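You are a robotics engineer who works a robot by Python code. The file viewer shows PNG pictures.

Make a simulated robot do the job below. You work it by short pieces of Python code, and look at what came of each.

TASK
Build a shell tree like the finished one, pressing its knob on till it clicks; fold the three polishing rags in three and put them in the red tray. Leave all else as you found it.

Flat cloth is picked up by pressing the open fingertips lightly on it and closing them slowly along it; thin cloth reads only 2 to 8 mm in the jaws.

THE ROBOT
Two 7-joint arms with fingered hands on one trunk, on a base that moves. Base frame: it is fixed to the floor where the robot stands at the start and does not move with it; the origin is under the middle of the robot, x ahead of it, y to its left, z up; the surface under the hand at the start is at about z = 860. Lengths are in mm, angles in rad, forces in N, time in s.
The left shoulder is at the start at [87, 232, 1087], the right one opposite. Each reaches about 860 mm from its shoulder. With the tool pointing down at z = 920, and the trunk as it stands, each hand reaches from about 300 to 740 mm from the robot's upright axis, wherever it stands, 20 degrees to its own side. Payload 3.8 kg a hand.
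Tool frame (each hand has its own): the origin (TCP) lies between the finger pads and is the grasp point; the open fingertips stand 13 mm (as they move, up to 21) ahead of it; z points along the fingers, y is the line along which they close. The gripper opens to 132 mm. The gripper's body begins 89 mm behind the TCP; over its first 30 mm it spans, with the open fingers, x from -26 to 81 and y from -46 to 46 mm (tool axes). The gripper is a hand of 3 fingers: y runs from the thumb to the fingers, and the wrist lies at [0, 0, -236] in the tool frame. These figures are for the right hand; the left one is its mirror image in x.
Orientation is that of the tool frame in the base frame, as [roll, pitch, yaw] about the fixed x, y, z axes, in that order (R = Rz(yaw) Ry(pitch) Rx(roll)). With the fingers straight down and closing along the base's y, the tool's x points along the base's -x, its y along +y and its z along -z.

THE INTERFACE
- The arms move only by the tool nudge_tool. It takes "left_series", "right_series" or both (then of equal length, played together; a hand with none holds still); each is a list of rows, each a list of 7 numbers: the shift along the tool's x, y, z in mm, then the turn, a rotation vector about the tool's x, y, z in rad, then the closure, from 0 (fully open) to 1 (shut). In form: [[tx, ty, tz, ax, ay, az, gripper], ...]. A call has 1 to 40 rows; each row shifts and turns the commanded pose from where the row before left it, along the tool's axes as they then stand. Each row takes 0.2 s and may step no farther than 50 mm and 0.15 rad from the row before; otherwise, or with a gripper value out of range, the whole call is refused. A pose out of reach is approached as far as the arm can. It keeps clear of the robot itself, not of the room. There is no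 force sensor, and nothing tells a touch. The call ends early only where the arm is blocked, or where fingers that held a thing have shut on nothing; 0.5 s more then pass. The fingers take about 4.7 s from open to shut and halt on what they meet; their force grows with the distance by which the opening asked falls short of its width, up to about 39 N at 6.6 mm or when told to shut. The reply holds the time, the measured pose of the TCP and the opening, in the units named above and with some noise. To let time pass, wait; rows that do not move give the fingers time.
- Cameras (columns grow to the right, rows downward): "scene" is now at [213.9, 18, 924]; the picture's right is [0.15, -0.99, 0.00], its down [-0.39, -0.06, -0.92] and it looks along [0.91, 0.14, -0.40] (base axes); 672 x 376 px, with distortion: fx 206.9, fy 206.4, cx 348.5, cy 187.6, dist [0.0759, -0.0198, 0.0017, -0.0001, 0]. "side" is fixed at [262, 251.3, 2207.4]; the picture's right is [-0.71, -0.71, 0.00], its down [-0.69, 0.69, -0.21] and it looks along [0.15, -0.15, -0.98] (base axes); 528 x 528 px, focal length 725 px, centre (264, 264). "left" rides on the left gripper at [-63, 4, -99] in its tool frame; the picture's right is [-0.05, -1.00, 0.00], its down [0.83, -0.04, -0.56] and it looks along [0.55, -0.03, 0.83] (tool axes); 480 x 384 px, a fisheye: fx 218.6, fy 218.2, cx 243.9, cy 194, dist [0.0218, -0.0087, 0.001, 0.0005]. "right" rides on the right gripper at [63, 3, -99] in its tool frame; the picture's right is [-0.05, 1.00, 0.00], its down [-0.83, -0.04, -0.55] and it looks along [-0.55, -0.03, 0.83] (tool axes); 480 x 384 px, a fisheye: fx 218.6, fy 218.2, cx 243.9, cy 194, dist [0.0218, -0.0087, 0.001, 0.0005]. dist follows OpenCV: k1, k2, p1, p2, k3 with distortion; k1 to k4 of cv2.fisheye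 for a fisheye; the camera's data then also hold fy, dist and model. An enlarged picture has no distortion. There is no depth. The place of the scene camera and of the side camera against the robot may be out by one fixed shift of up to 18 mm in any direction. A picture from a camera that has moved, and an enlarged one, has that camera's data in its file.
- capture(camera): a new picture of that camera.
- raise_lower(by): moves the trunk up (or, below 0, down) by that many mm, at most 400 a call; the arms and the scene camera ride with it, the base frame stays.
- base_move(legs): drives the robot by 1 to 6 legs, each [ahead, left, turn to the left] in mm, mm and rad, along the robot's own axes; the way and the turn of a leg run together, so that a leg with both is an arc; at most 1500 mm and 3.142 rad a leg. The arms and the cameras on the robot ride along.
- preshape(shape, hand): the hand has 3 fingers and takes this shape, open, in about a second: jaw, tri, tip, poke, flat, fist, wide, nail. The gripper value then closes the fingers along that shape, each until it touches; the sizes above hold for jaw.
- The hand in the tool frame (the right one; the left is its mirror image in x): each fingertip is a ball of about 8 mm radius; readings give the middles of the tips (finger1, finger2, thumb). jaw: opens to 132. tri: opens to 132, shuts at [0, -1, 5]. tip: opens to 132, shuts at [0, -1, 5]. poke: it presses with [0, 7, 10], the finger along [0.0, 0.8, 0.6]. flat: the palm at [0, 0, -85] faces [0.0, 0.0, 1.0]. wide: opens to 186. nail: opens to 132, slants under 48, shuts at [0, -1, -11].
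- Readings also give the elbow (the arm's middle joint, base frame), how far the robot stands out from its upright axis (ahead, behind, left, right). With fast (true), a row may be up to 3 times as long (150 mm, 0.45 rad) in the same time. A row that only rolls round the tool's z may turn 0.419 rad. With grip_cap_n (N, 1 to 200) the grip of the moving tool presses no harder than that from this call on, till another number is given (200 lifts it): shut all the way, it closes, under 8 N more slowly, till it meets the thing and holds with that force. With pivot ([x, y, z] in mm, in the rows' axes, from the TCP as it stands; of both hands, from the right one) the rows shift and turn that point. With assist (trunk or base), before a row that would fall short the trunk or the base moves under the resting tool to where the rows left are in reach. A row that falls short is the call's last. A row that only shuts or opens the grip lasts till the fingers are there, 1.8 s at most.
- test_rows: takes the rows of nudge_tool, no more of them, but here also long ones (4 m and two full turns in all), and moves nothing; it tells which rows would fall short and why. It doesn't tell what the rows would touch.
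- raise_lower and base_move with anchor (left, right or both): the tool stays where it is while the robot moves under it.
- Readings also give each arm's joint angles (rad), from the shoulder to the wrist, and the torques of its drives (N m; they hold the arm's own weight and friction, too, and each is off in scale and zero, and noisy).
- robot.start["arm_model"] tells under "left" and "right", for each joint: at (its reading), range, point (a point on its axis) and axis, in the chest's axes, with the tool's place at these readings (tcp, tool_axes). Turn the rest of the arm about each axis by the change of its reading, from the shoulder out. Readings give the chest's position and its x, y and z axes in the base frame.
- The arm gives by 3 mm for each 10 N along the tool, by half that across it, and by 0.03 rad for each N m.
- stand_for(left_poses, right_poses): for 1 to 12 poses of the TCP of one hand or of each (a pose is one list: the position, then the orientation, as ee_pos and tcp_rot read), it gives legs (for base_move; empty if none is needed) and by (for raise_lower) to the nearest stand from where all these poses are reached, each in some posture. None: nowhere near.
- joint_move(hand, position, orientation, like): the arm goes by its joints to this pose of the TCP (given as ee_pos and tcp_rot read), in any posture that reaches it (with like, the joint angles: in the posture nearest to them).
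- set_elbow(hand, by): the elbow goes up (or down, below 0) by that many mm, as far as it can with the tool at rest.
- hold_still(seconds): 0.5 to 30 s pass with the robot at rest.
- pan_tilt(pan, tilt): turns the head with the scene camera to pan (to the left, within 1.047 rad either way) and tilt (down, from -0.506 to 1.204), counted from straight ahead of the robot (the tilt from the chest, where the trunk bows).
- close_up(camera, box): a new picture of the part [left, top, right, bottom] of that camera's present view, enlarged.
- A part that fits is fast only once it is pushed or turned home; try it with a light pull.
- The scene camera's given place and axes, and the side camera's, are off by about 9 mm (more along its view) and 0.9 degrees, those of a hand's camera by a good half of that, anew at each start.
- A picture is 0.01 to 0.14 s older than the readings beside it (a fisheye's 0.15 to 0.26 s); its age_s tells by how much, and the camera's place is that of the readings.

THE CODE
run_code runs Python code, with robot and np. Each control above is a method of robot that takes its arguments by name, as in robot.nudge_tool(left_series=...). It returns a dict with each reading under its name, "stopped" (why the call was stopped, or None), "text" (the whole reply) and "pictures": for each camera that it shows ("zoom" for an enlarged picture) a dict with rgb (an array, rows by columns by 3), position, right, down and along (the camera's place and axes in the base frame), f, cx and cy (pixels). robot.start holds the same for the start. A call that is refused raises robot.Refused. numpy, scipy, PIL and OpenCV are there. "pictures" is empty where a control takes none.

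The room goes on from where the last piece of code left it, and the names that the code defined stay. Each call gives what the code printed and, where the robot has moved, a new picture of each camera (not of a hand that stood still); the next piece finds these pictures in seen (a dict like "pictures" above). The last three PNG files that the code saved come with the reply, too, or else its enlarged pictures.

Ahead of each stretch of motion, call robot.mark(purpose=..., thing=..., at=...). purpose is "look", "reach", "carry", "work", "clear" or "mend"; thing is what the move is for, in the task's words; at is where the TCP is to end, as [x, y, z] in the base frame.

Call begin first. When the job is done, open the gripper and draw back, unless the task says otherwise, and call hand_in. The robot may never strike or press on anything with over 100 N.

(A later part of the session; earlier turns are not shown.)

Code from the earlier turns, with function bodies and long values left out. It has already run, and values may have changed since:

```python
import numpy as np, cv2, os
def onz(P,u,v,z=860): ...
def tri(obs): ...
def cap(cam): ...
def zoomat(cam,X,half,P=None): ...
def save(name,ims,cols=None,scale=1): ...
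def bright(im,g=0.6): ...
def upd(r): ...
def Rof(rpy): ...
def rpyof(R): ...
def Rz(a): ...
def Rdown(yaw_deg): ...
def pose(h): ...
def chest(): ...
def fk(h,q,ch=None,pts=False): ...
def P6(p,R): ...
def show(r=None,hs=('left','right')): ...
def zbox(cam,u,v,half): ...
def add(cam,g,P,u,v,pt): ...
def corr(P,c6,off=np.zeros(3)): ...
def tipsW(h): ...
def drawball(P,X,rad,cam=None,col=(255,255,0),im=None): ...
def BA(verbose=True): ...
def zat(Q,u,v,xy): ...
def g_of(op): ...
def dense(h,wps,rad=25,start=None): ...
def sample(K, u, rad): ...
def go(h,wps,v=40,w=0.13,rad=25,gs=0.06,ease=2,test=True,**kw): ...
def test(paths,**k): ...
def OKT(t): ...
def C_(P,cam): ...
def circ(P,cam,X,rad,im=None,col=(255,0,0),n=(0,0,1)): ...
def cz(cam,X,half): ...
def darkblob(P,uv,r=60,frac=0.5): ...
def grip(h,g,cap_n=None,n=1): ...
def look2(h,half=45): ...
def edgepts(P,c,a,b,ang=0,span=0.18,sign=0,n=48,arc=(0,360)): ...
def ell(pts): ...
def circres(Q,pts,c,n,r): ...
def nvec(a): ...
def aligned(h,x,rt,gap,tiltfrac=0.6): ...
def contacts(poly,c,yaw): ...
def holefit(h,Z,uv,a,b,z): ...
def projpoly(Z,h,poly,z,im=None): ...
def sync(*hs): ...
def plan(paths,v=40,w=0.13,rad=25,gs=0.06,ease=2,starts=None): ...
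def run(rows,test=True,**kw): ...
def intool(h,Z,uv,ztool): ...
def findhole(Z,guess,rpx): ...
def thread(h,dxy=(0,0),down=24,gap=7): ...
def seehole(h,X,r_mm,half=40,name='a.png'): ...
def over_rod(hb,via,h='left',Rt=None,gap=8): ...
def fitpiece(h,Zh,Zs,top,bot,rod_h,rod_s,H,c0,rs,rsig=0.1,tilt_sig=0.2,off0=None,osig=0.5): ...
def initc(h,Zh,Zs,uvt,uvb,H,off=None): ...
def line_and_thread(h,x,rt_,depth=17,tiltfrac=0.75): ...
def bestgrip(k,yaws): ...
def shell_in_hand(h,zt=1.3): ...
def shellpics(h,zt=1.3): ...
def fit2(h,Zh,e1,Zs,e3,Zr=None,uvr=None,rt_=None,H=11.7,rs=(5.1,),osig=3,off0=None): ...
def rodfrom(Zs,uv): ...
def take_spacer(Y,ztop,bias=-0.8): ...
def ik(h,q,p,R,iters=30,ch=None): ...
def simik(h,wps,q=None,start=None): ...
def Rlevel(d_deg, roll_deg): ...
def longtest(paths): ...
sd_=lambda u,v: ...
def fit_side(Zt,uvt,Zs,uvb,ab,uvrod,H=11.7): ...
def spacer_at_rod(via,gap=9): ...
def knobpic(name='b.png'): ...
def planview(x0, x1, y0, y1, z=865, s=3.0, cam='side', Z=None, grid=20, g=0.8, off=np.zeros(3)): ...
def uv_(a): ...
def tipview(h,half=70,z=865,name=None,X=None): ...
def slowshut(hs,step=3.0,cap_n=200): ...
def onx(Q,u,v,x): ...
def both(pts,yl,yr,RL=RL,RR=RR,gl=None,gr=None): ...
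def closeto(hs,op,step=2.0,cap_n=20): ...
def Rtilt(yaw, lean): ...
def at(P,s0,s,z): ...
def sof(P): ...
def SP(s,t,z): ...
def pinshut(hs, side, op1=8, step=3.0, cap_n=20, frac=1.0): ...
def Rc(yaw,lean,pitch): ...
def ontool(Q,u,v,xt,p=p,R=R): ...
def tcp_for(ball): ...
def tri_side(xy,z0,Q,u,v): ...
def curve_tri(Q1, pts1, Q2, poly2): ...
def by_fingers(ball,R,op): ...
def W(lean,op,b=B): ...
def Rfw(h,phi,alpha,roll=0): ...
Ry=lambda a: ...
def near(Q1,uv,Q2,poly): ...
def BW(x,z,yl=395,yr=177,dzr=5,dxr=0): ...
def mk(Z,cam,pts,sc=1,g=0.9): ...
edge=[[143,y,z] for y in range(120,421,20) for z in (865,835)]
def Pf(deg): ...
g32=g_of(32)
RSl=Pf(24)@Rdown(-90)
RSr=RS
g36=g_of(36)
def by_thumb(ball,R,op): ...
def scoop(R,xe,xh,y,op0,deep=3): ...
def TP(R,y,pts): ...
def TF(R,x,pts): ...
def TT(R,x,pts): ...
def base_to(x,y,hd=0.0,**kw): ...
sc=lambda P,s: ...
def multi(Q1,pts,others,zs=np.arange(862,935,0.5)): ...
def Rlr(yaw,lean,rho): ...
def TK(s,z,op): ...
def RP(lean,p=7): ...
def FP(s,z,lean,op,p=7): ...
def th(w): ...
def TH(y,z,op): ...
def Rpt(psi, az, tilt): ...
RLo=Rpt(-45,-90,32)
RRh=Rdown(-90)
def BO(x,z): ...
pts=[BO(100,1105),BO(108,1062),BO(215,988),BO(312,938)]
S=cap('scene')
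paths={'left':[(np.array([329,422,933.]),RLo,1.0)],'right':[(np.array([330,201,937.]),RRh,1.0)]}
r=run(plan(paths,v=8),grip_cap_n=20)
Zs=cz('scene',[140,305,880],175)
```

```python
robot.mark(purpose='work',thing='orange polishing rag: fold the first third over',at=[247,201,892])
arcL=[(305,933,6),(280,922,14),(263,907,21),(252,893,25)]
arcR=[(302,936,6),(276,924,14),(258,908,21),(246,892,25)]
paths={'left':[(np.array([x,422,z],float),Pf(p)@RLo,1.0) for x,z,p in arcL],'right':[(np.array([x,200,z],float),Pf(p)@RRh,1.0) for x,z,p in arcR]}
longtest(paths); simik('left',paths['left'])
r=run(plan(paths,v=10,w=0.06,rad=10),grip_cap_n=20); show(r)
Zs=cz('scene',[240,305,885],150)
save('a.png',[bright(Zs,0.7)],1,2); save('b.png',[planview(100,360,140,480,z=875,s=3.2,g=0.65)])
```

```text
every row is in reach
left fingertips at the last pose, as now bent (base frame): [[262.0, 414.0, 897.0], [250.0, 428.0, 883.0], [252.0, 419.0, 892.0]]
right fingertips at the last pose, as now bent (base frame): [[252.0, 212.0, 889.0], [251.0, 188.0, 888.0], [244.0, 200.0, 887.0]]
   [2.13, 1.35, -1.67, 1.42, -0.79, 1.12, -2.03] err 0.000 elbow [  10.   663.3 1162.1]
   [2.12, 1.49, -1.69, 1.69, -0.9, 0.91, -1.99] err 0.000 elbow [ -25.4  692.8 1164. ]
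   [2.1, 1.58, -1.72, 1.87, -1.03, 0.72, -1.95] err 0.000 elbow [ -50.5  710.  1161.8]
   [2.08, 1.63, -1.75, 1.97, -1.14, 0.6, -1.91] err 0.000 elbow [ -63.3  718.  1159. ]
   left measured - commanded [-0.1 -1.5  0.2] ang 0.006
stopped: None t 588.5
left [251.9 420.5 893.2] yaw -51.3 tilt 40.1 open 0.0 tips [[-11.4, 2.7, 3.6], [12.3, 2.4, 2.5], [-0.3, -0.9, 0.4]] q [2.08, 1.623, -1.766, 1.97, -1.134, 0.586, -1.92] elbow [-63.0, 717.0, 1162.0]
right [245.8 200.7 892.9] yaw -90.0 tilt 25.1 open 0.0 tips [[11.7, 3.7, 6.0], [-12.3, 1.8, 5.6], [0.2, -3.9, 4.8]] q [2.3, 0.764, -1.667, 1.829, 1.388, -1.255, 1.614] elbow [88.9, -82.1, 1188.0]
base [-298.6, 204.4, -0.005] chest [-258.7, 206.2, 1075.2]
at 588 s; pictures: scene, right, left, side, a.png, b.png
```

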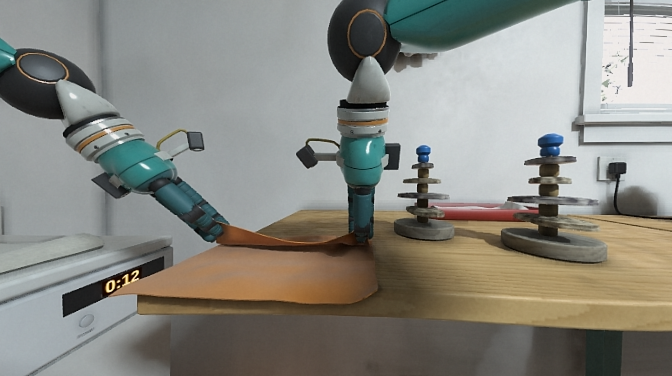

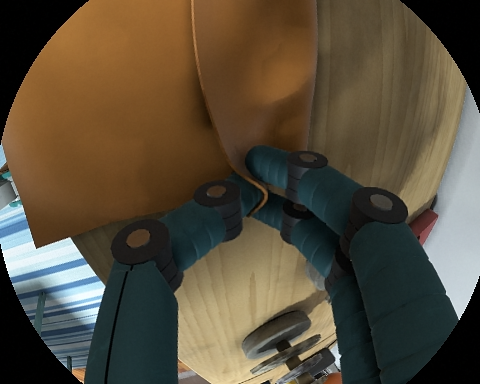

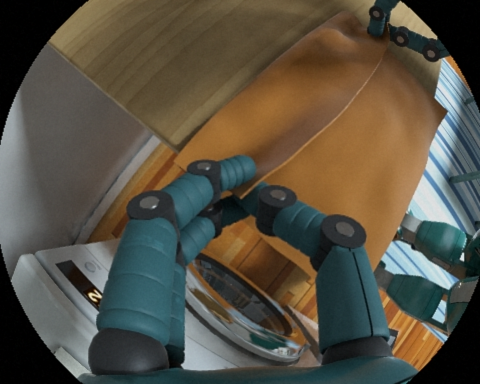

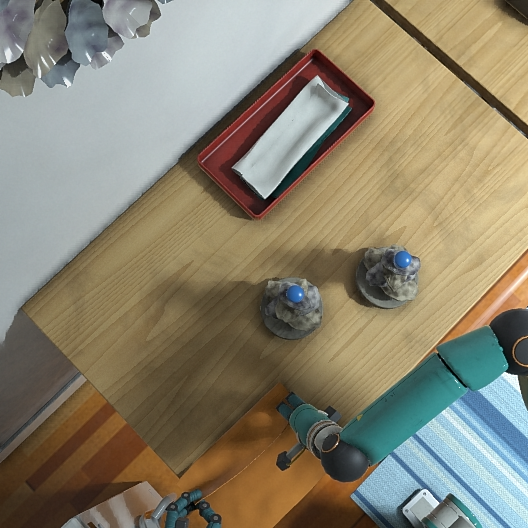

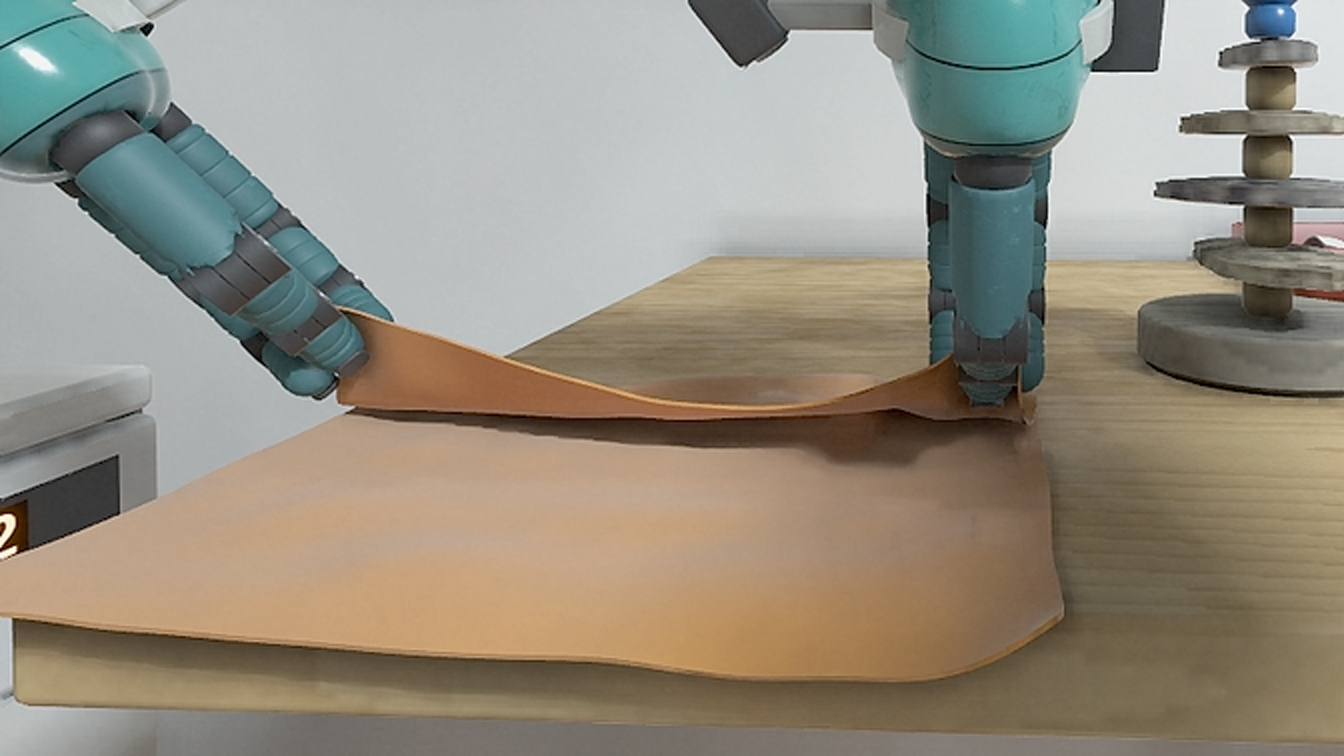

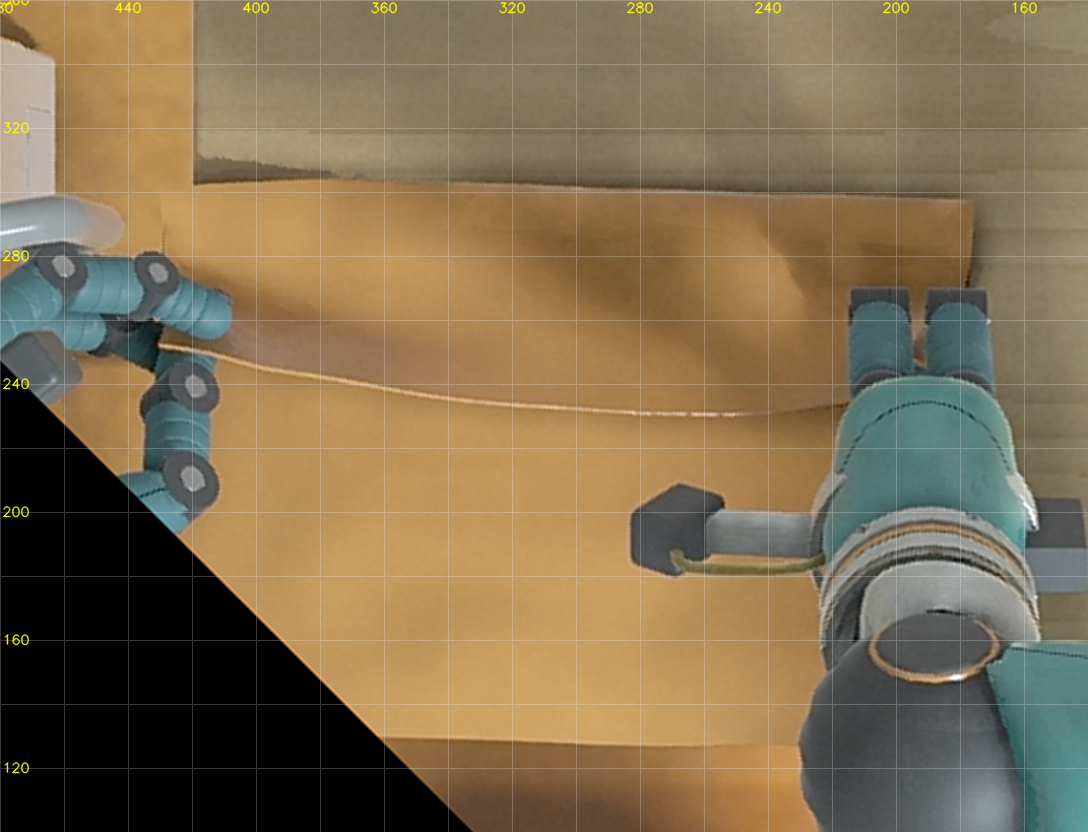

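```python
robot.mark(purpose='clear',thing='orange polishing rag: let go of the first fold',at=[208,200,903])
RLm=Pf(25)@RLo
relL=[(np.array([242,422,896.]),RLm,g_of(20)),(np.array([224,422,898.]),RLm,g32),(np.array([205,421,905.]),Pf(25)@Rpt(-55,-90,26),g32)]
relR=[(np.array([237,200,895.]),Pf(25)@RRh,g_of(20)),(np.array([221,200,896.]),Pf(25)@RRh,g32),(np.array([203,200,903.]),Pf(26)@RRh,g32)]
rows1=plan({'left':relL,'right':relR},v=5.5,gs=0.035,rad=5)
r=run(rows1,grip_cap_n=20)
robot.mark(purpose='reach',thing='near corners of the orange polishing rag',at=[145,198,880])
paths={'left':[(np.array([165,418,903.]),Pf(24)@Rpt(-78,-90,8),g36),(np.array([139,415,894.]),RSl,g36)],'right':[(np.array([160,199,902.]),RSr,g32),(np.array([129,198,894.]),RSr,g32)]}
longtest(paths)
r=run(plan(paths,v=11,w=0.12)); show(r); print(tipsW('left'),tipsW('right'))
Zl=cz('left',[140,418,867],75); Zr=cz('right',[135,192,867],75)
pl=planview(100,200,370,460,z=861,s=8,cam='left',Z=Zl,grid=10,g=0.6); pr=planview(100,200,150,240,z=862,s=8,cam='right',Z=Zr,grid=10,g=0.6)
save('a.png',[pl,pr],2); save('b.png',[planview(100,360,140,480,z=872,s=3.2,g=0.65)])
Zs=cz('scene',[140,305,870],175); save('c.png',[bright(Zs,0.7)],1,2.5)
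```

```text
left measured - commanded [ 0.3 -1.5  0.3] ang 0.007
every row is in reach
left fingertips at the last pose, as now bent (base frame): [[163.0, 401.0, 899.0], [163.0, 425.0, 899.0], [118.0, 413.0, 880.0]]
right fingertips at the last pose, as now bent (base frame): [[153.0, 211.0, 901.0], [153.0, 187.0, 901.0], [109.0, 199.0, 880.0]]
   left measured - commanded [ 0.  -2.  -0.3] ang 0.003
   right measured - commanded [-0.1  1.2  1. ] ang 0.003
stopped: None t 594.0
left [139.  413.  893.7] yaw -89.8 tilt 24.0 open 34.7 tips [[-12.6, 25.2, 5.5], [12.4, 25.7, 5.3], [0.9, -26.9, 3.6]] q [2.33, 1.506, -1.789, 2.487, -1.841, 1.22, -1.597] elbow [-35.9, 688.0, 1195.0]
right [128.9 199.2 895. ] yaw -90.0 tilt 27.1 open 32.3 tips [[12.6, 24.2, 4.6], [-11.7, 24.0, 5.0], [0.7, -25.0, 4.1]] q [2.395, 0.759, -1.656, 2.234, 1.34, -1.356, 2.032] elbow [80.9, -74.0, 1213.0]
base [-298.6, 204.4, -0.005] chest [-258.6, 206.5, 1073.8]
[array([164.3, 400.5, 898.9]), array([164.6, 425.5, 899.3]), array([115.9, 413.8, 879.5])] [array([152.5, 211.8, 902. ]), array([152.5, 187.5, 901.4]), array([108.5, 199.9, 880. ])]
at 594 s; pictures: scene, right, left, side, a.png, b.png, c.png
```

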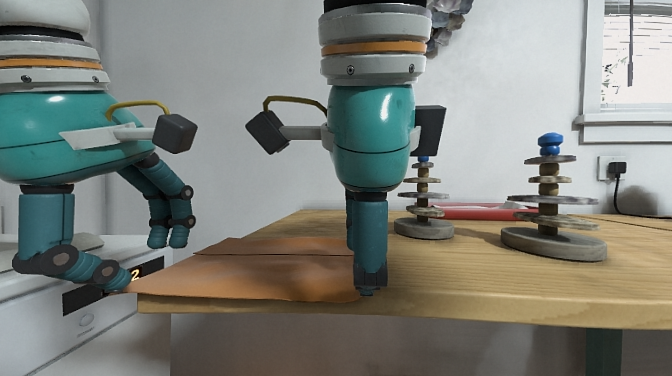

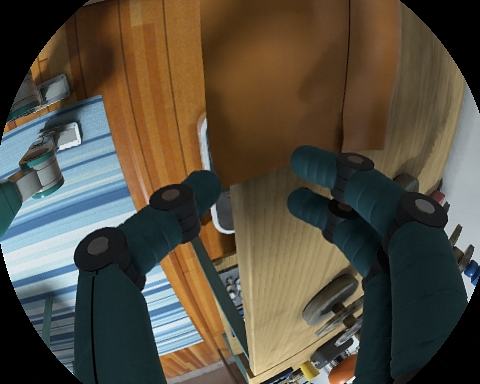

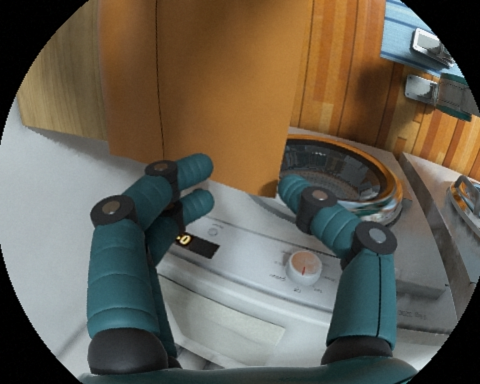

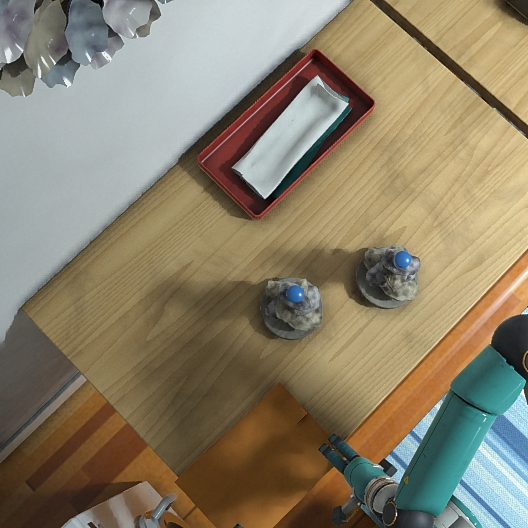

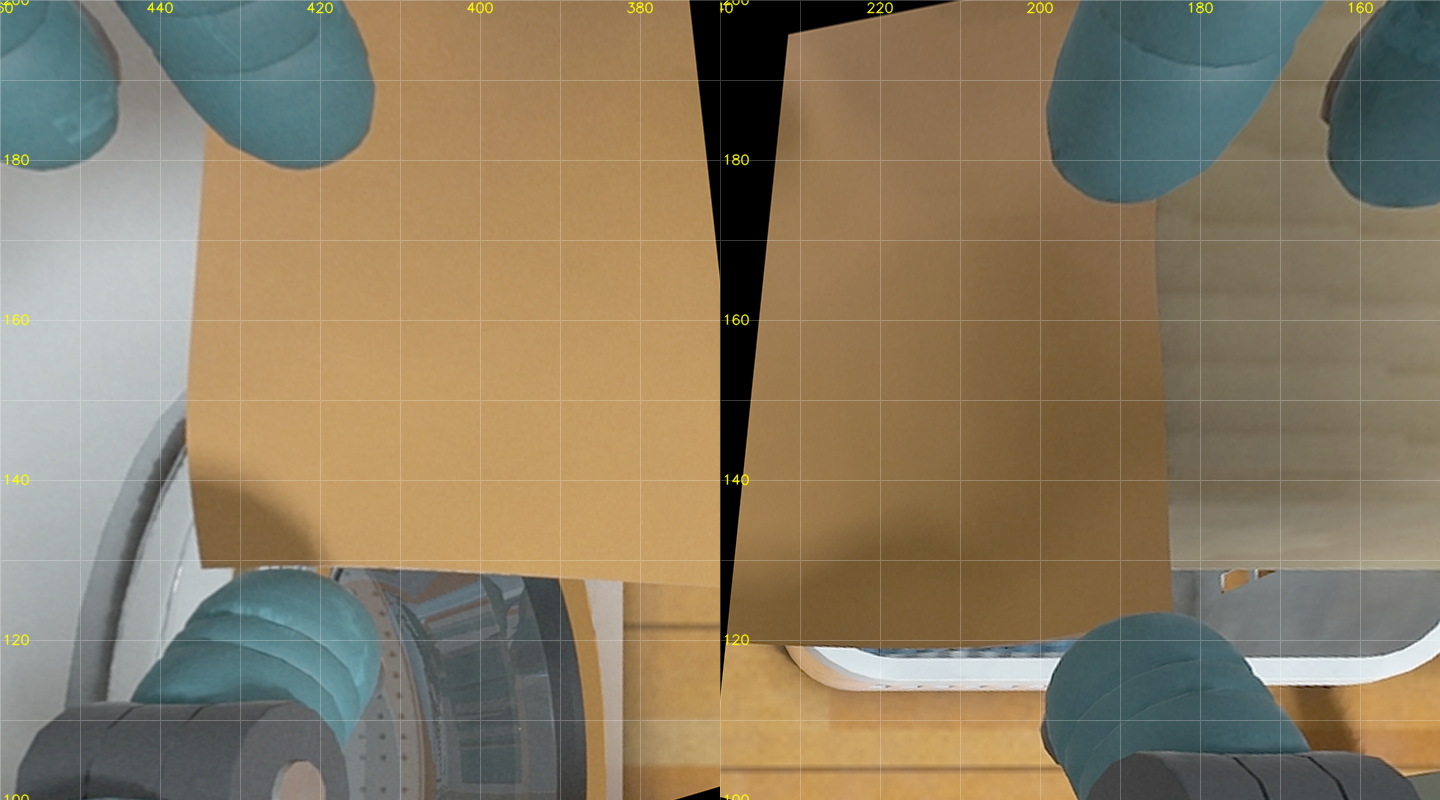

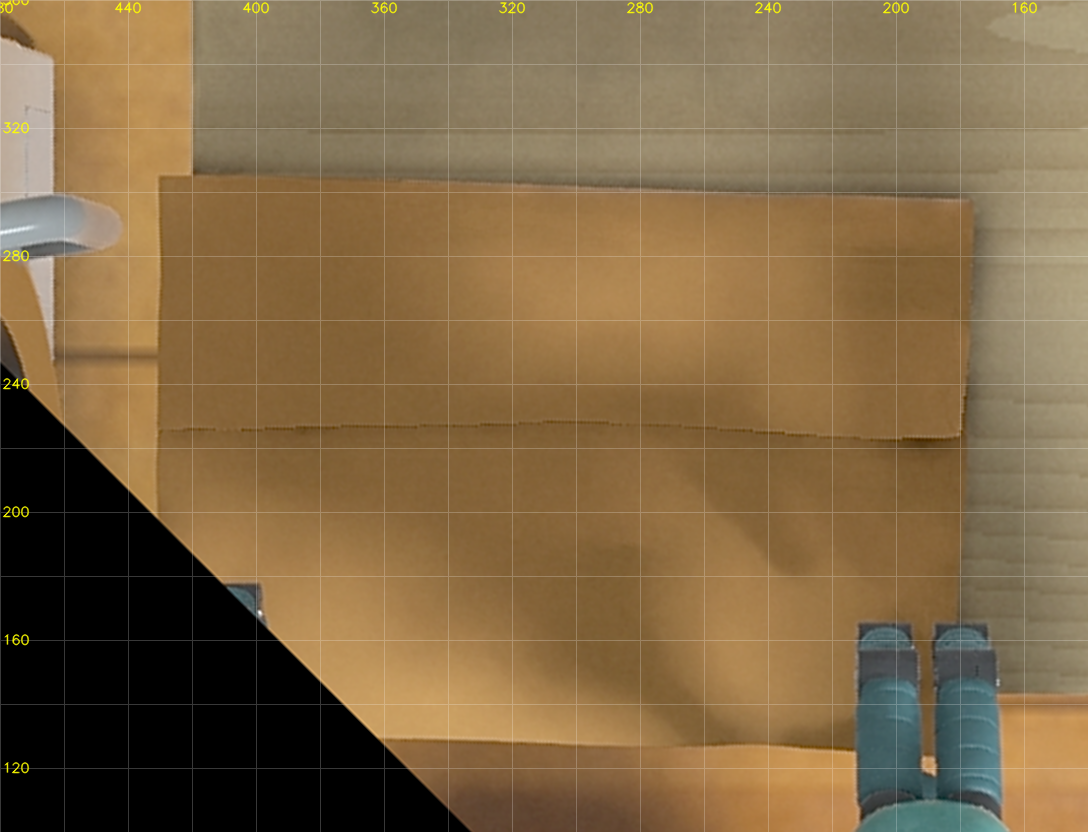

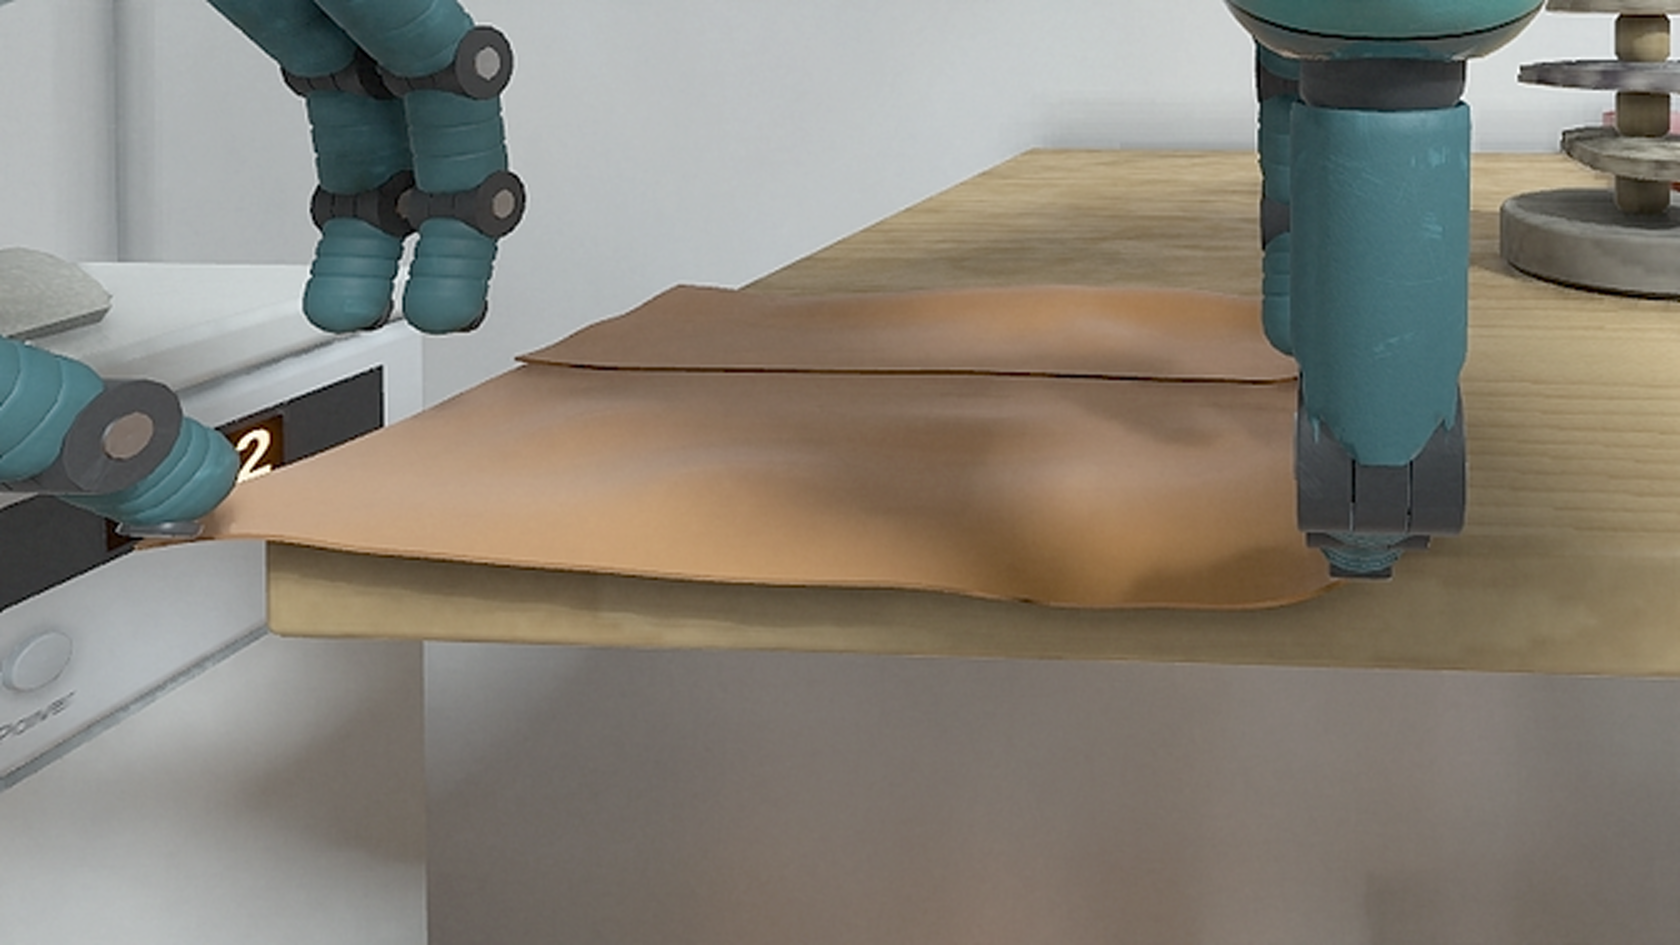

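```python
sync()
sl=TP(RSl,418,[(116.5,866,43),(117,848,46),(132,848,46),(133,860,32),(134.5,868.5,24),(138,873.5,20),(142.5,875.5,16)])
sr=TP(RSr,199.5,[(108,866,38),(108.5,846,42),(128,846,42),(129,860,30),(130.5,870,23),(134,874.5,20),(138,876,16)])
longtest({'left':sl,'right':sr})
r=run(plan({'left':sl,'right':sr},v=6,gs=0.03,rad=3,ease=1)); print(tipsW('left'),tipsW('right'))
Zl=cz('left',[150,420,875],60); Zr=cz('right',[150,195,875],60)
save('c.png',[bright(Zl,.7),bright(Zr,.6)],2,1.6)
```

```text
every row is in reach
left fingertips at the last pose, as now bent (base frame): [[183.0, 406.0, 892.0], [183.0, 430.0, 892.0], [134.0, 418.0, 872.0]]
right fingertips at the last pose, as now bent (base frame): [[176.0, 211.0, 893.0], [176.0, 187.0, 894.0], [132.0, 199.0, 872.0]]
[array([173.1, 406.2, 889. ]), array([172.8, 429.9, 888.5]), array([144.7, 418.3, 878.8])] [array([167.2, 211.1, 890.1]), array([166.2, 186.5, 890.4]), array([141.5, 198.5, 879.2])]
at 598 s; pictures: scene, right, left, side, c.png
```

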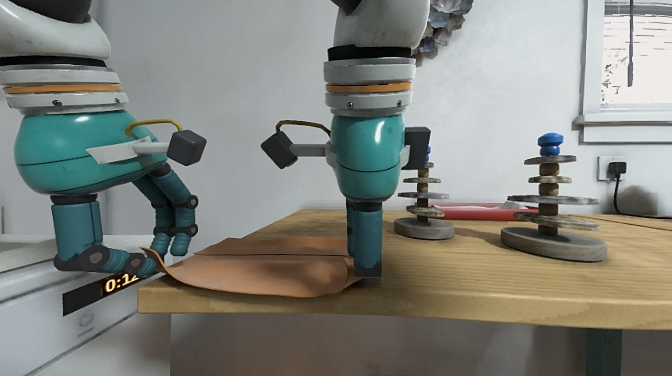

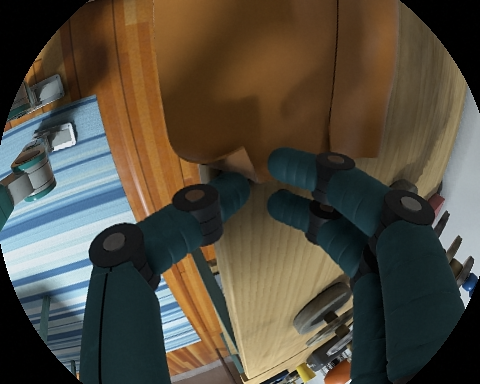

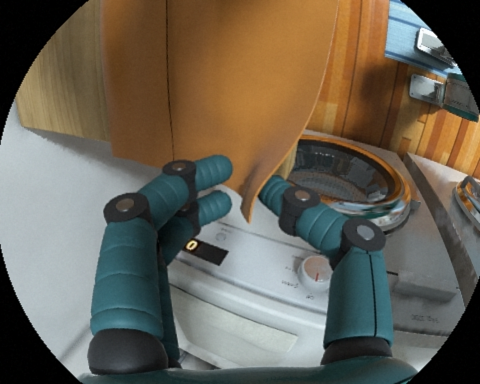

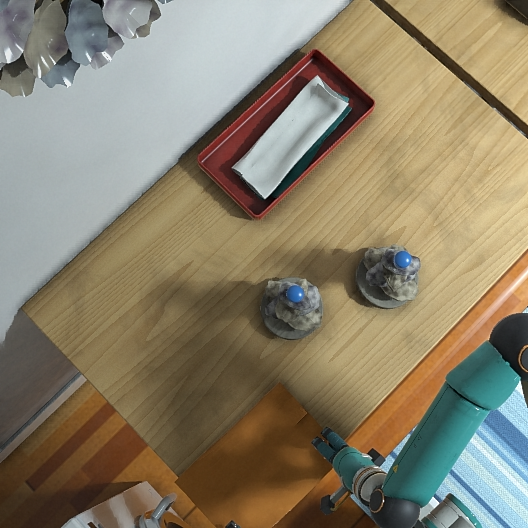

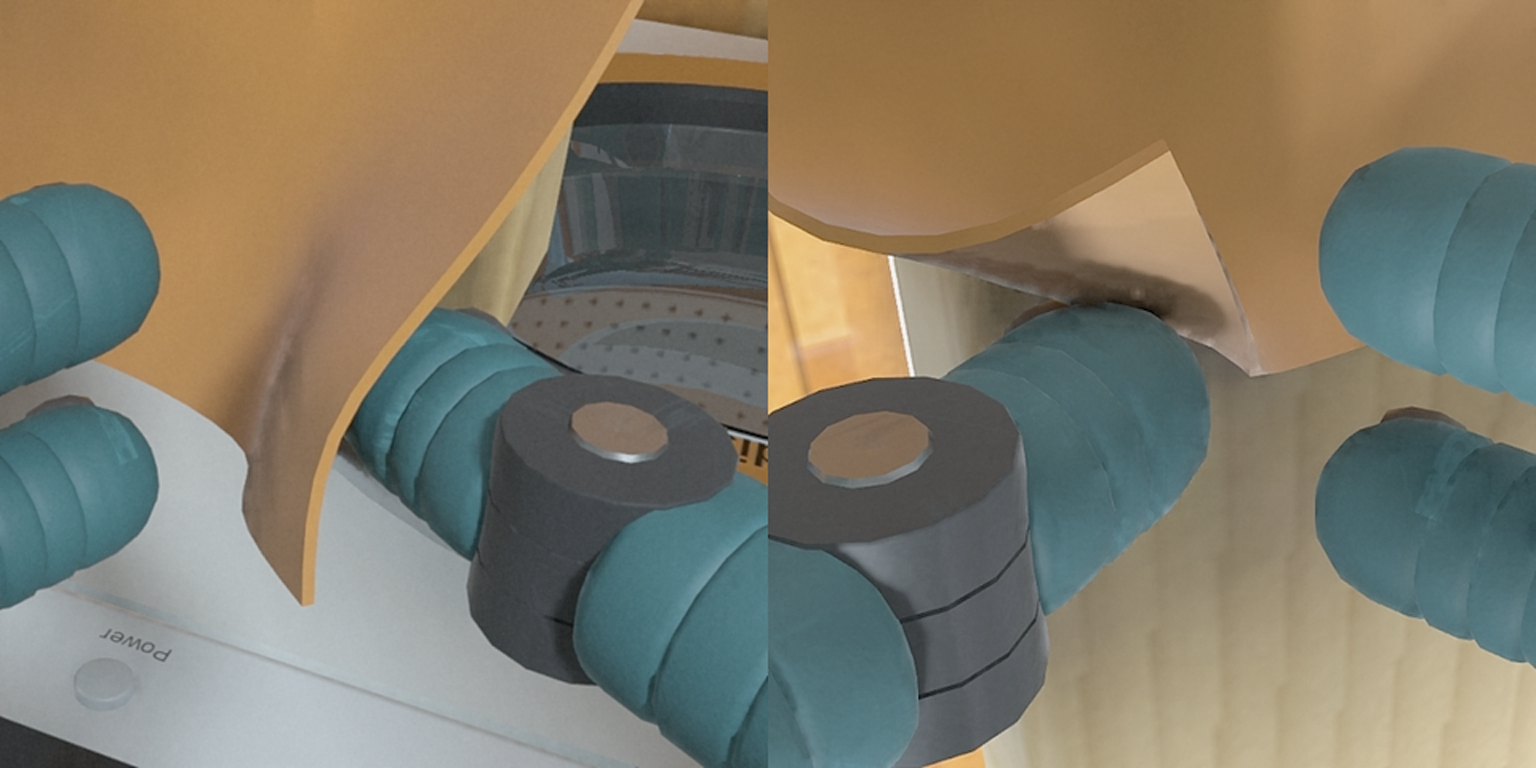

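```python
Zs=cz('scene',[140,215,878],45); Zt=cz('side',[140,215,878],44); Zl2=cz('left',[140,215,878],40)
Qr=C_(Zr,'right')
tipray=[onz(Qr,400/1.6,143/1.6,z) for z in (865,875,885,895,905)]; print(np.round(tipray,1))
print('side edge bend',onz(Qr,(1255-768)/1.6,372/1.6,864),'hem',onz(Qr,(900-768)/1.6,250/1.6,864))
save('a.png',[mk(Zs,'scene',tipray+tipsW('right'),2,0.6)]); save('b.png',[mk(Zt,'side',tipray,1.7,0.6)]); save('c.png',[mk(Zl2,'left',tipray,1.8,0.6)])
```

```text
[[157.  211.8 865. ]
 [152.3 216.  875. ]
 [147.5 220.3 885. ]
 [142.7 224.5 895. ]
 [137.9 228.8 905. ]]
side edge bend [165.8 185.9 864. ] hem [133.  207.5 864. ]
at 599 s; pictures: a.png, b.png, c.png
```

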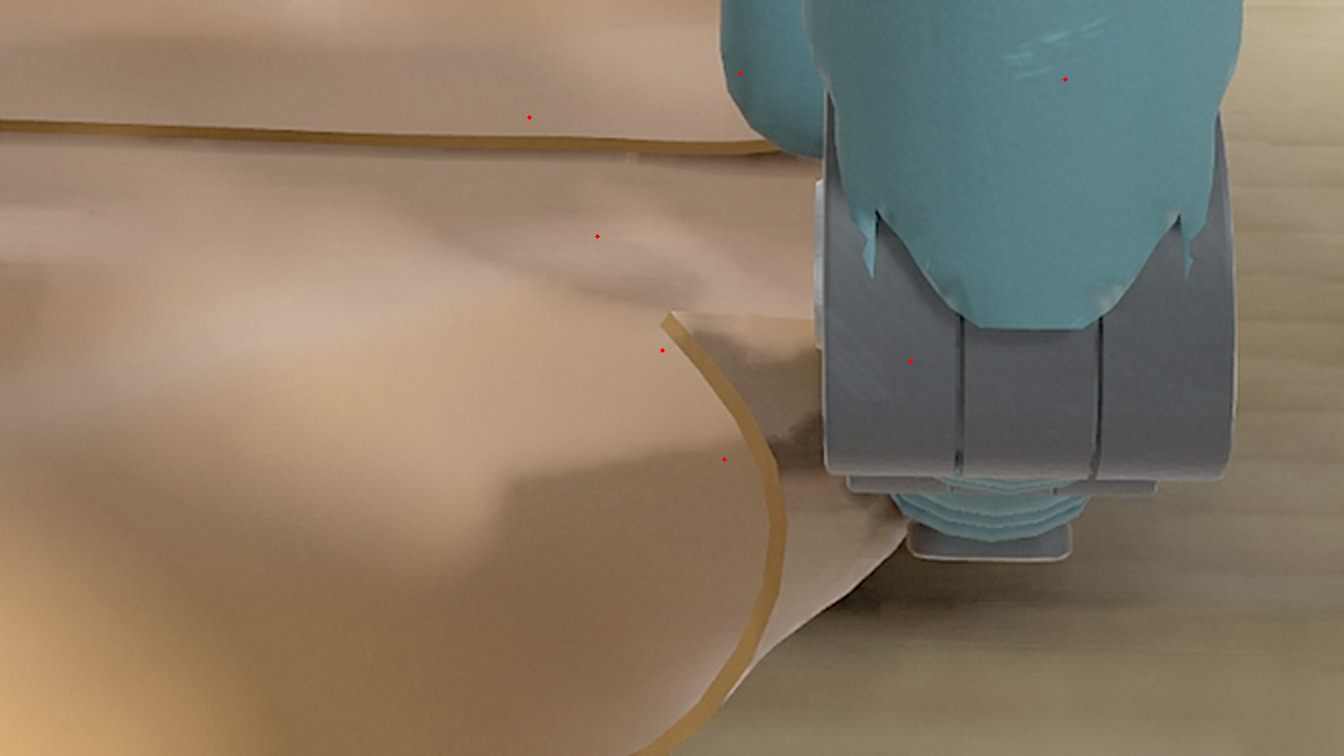

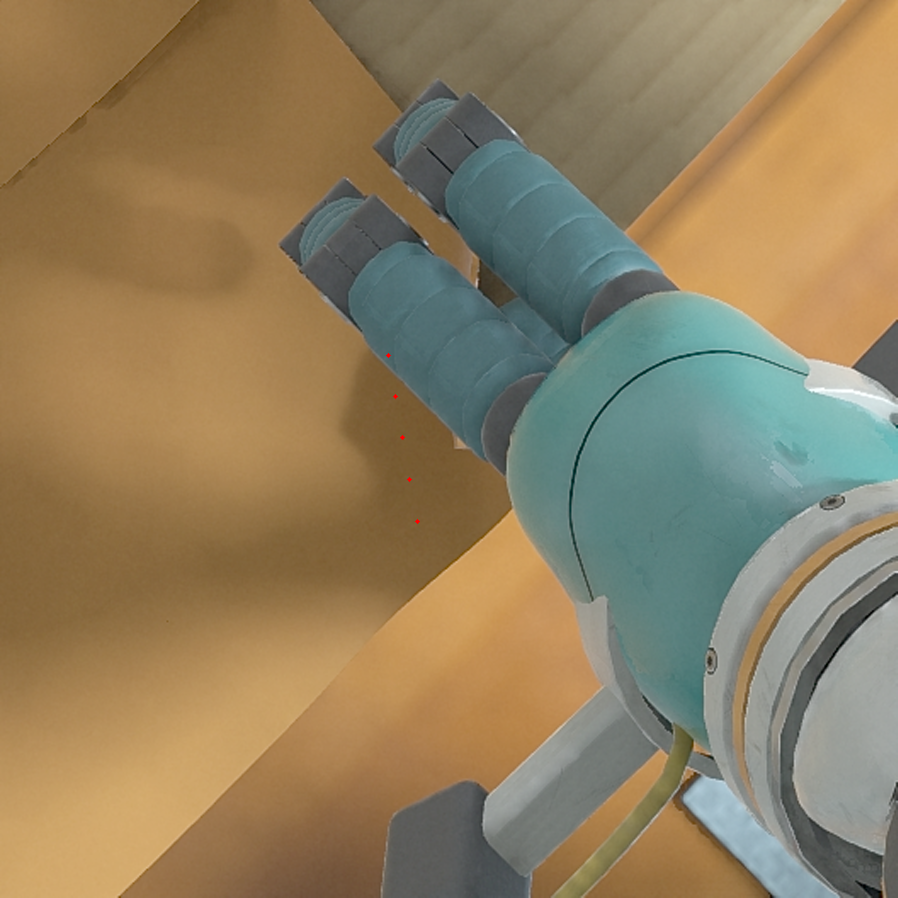

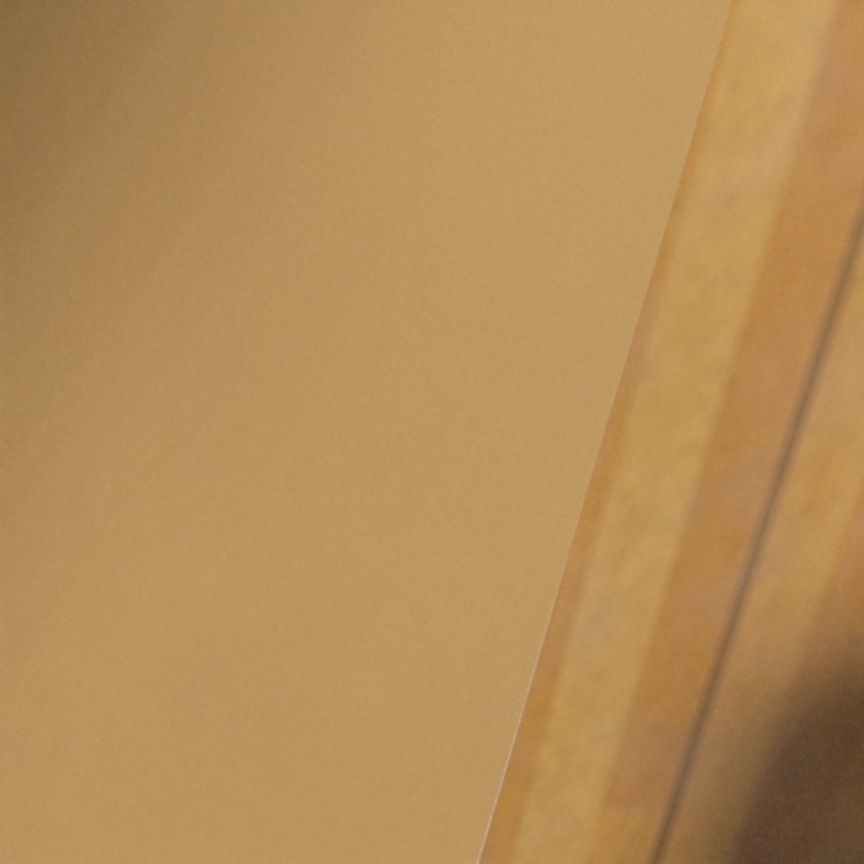

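```python
sr=[TP(RSr,200,[(129,874,20)])[0],TP(RSr,205.5,[(129.5,873.5,20)])[0]]
r=run(plan({'right':sr},v=4,gs=0.03,rad=2,ease=1)); print(tipsW('right'))
Zr=cz('right',[145,205,878],60); Zs=cz('scene',[140,210,878],45)
save('c.png',[mk(Zr,'right',tipsW('right'),2,0.6)]); save('a.png',[mk(Zs,'scene',[],1.6,0.6)])
```

```text
[array([163.4, 217.7, 888.9]), array([162.6, 192.9, 889.4]), array([129.7, 204.8, 872.6])]
at 600 s; pictures: scene, right, side, c.png, a.png
```

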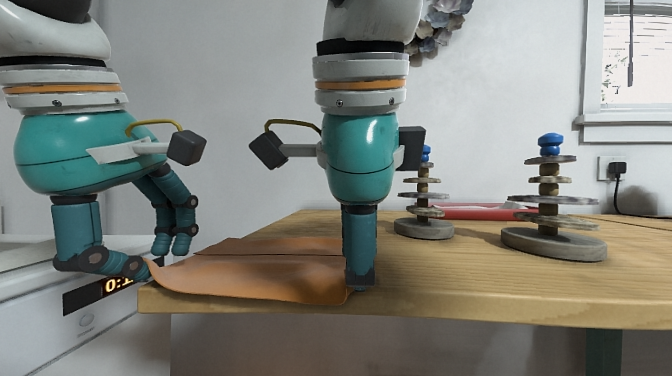

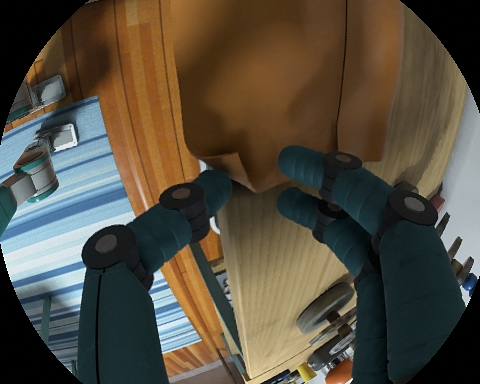

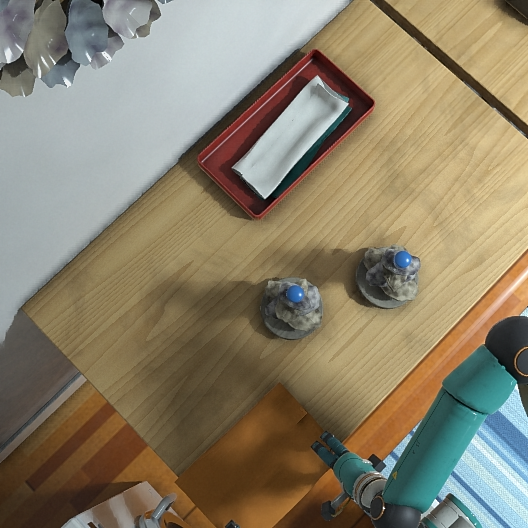

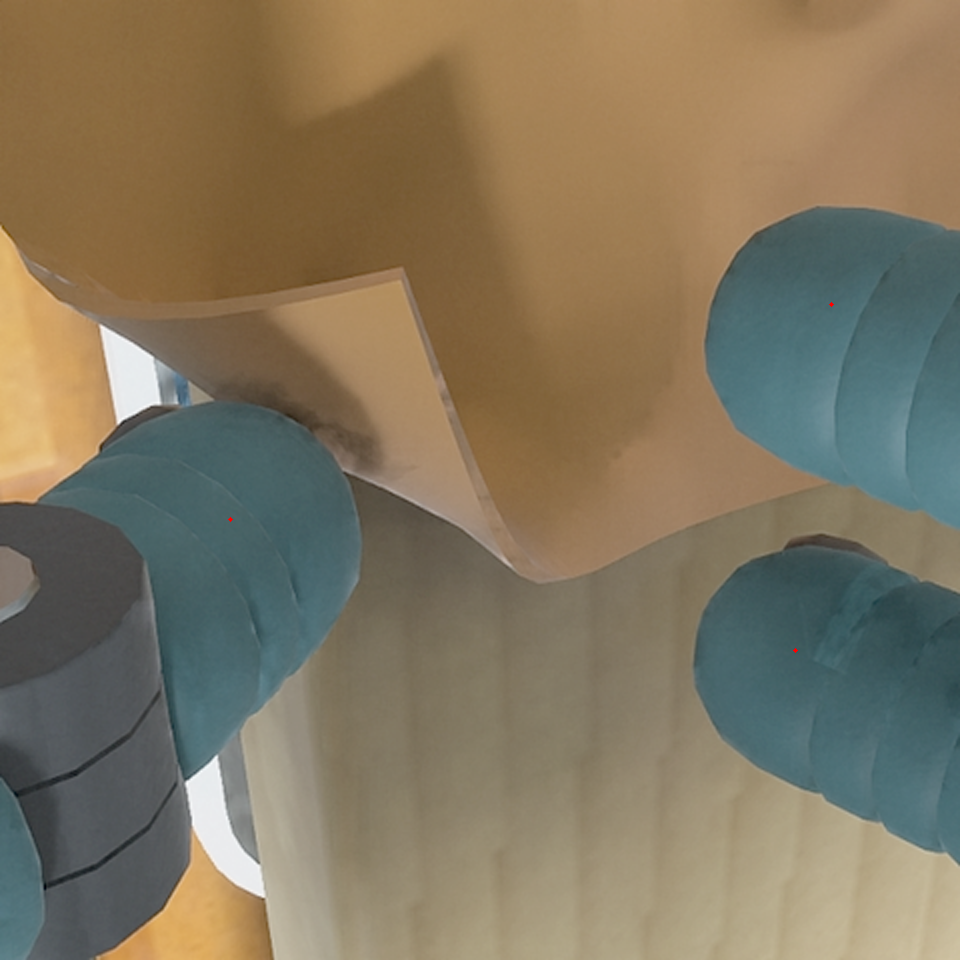

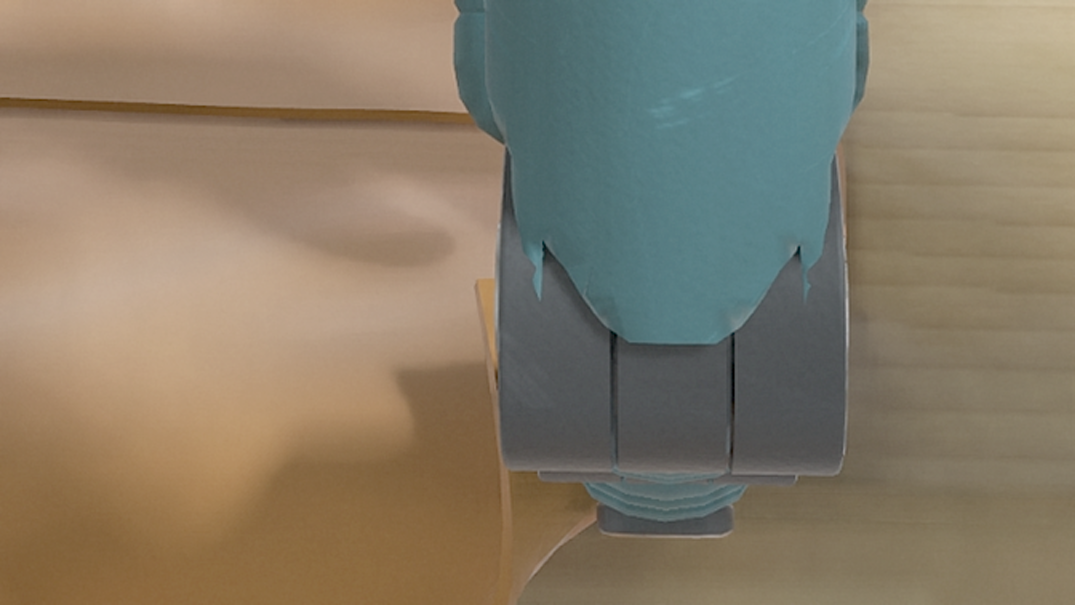

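```python
sl=TP(RSl,418,[(145,876.5,4)]); sr=TP(RSr,206,[(131,874,4)])
sl.append((sl[-1][0],RSl,1.0)); sr.append((sr[-1][0],RSr,1.0))
rows=plan({'left':sl,'right':sr},v=3.5,gs=0.028,rad=1,ease=1)
r=run(rows,grip_cap_n=20); show(r)
Zl=cz('left',[155,420,882],60); Zr=cz('right',[140,205,880],60)
save('c.png',[bright(Zl,.7),bright(Zr,.6)],2,1.8); save('b.png',[planview(100,360,140,480,z=872,s=3.2,g=0.65)])
```

```text
stopped: None t 602.9
left [154.2 418.1 884.9] yaw -90.3 tilt 24.0 open 6.8 tips [[-12.7, 6.8, 3.2], [12.3, 7.4, 3.2], [0.5, -4.2, 1.1]] q [2.306, 1.503, -1.812, 2.436, -1.866, 1.183, -1.644] elbow [-32.9, 689.0, 1191.1]
right [140.2 205.6 882.5] yaw -90.0 tilt 27.1 open 0.0 tips [[11.4, 0.5, 5.5], [-12.4, 1.0, 4.7], [0.5, -1.5, 3.5]] q [2.368, 0.726, -1.676, 2.183, 1.312, -1.347, 2.014] elbow [86.1, -66.1, 1203.9]
base [-298.6, 204.4, -0.005] chest [-258.6, 206.4, 1074.0]
at 603 s; pictures: scene, right, left, side, c.png, b.png
```

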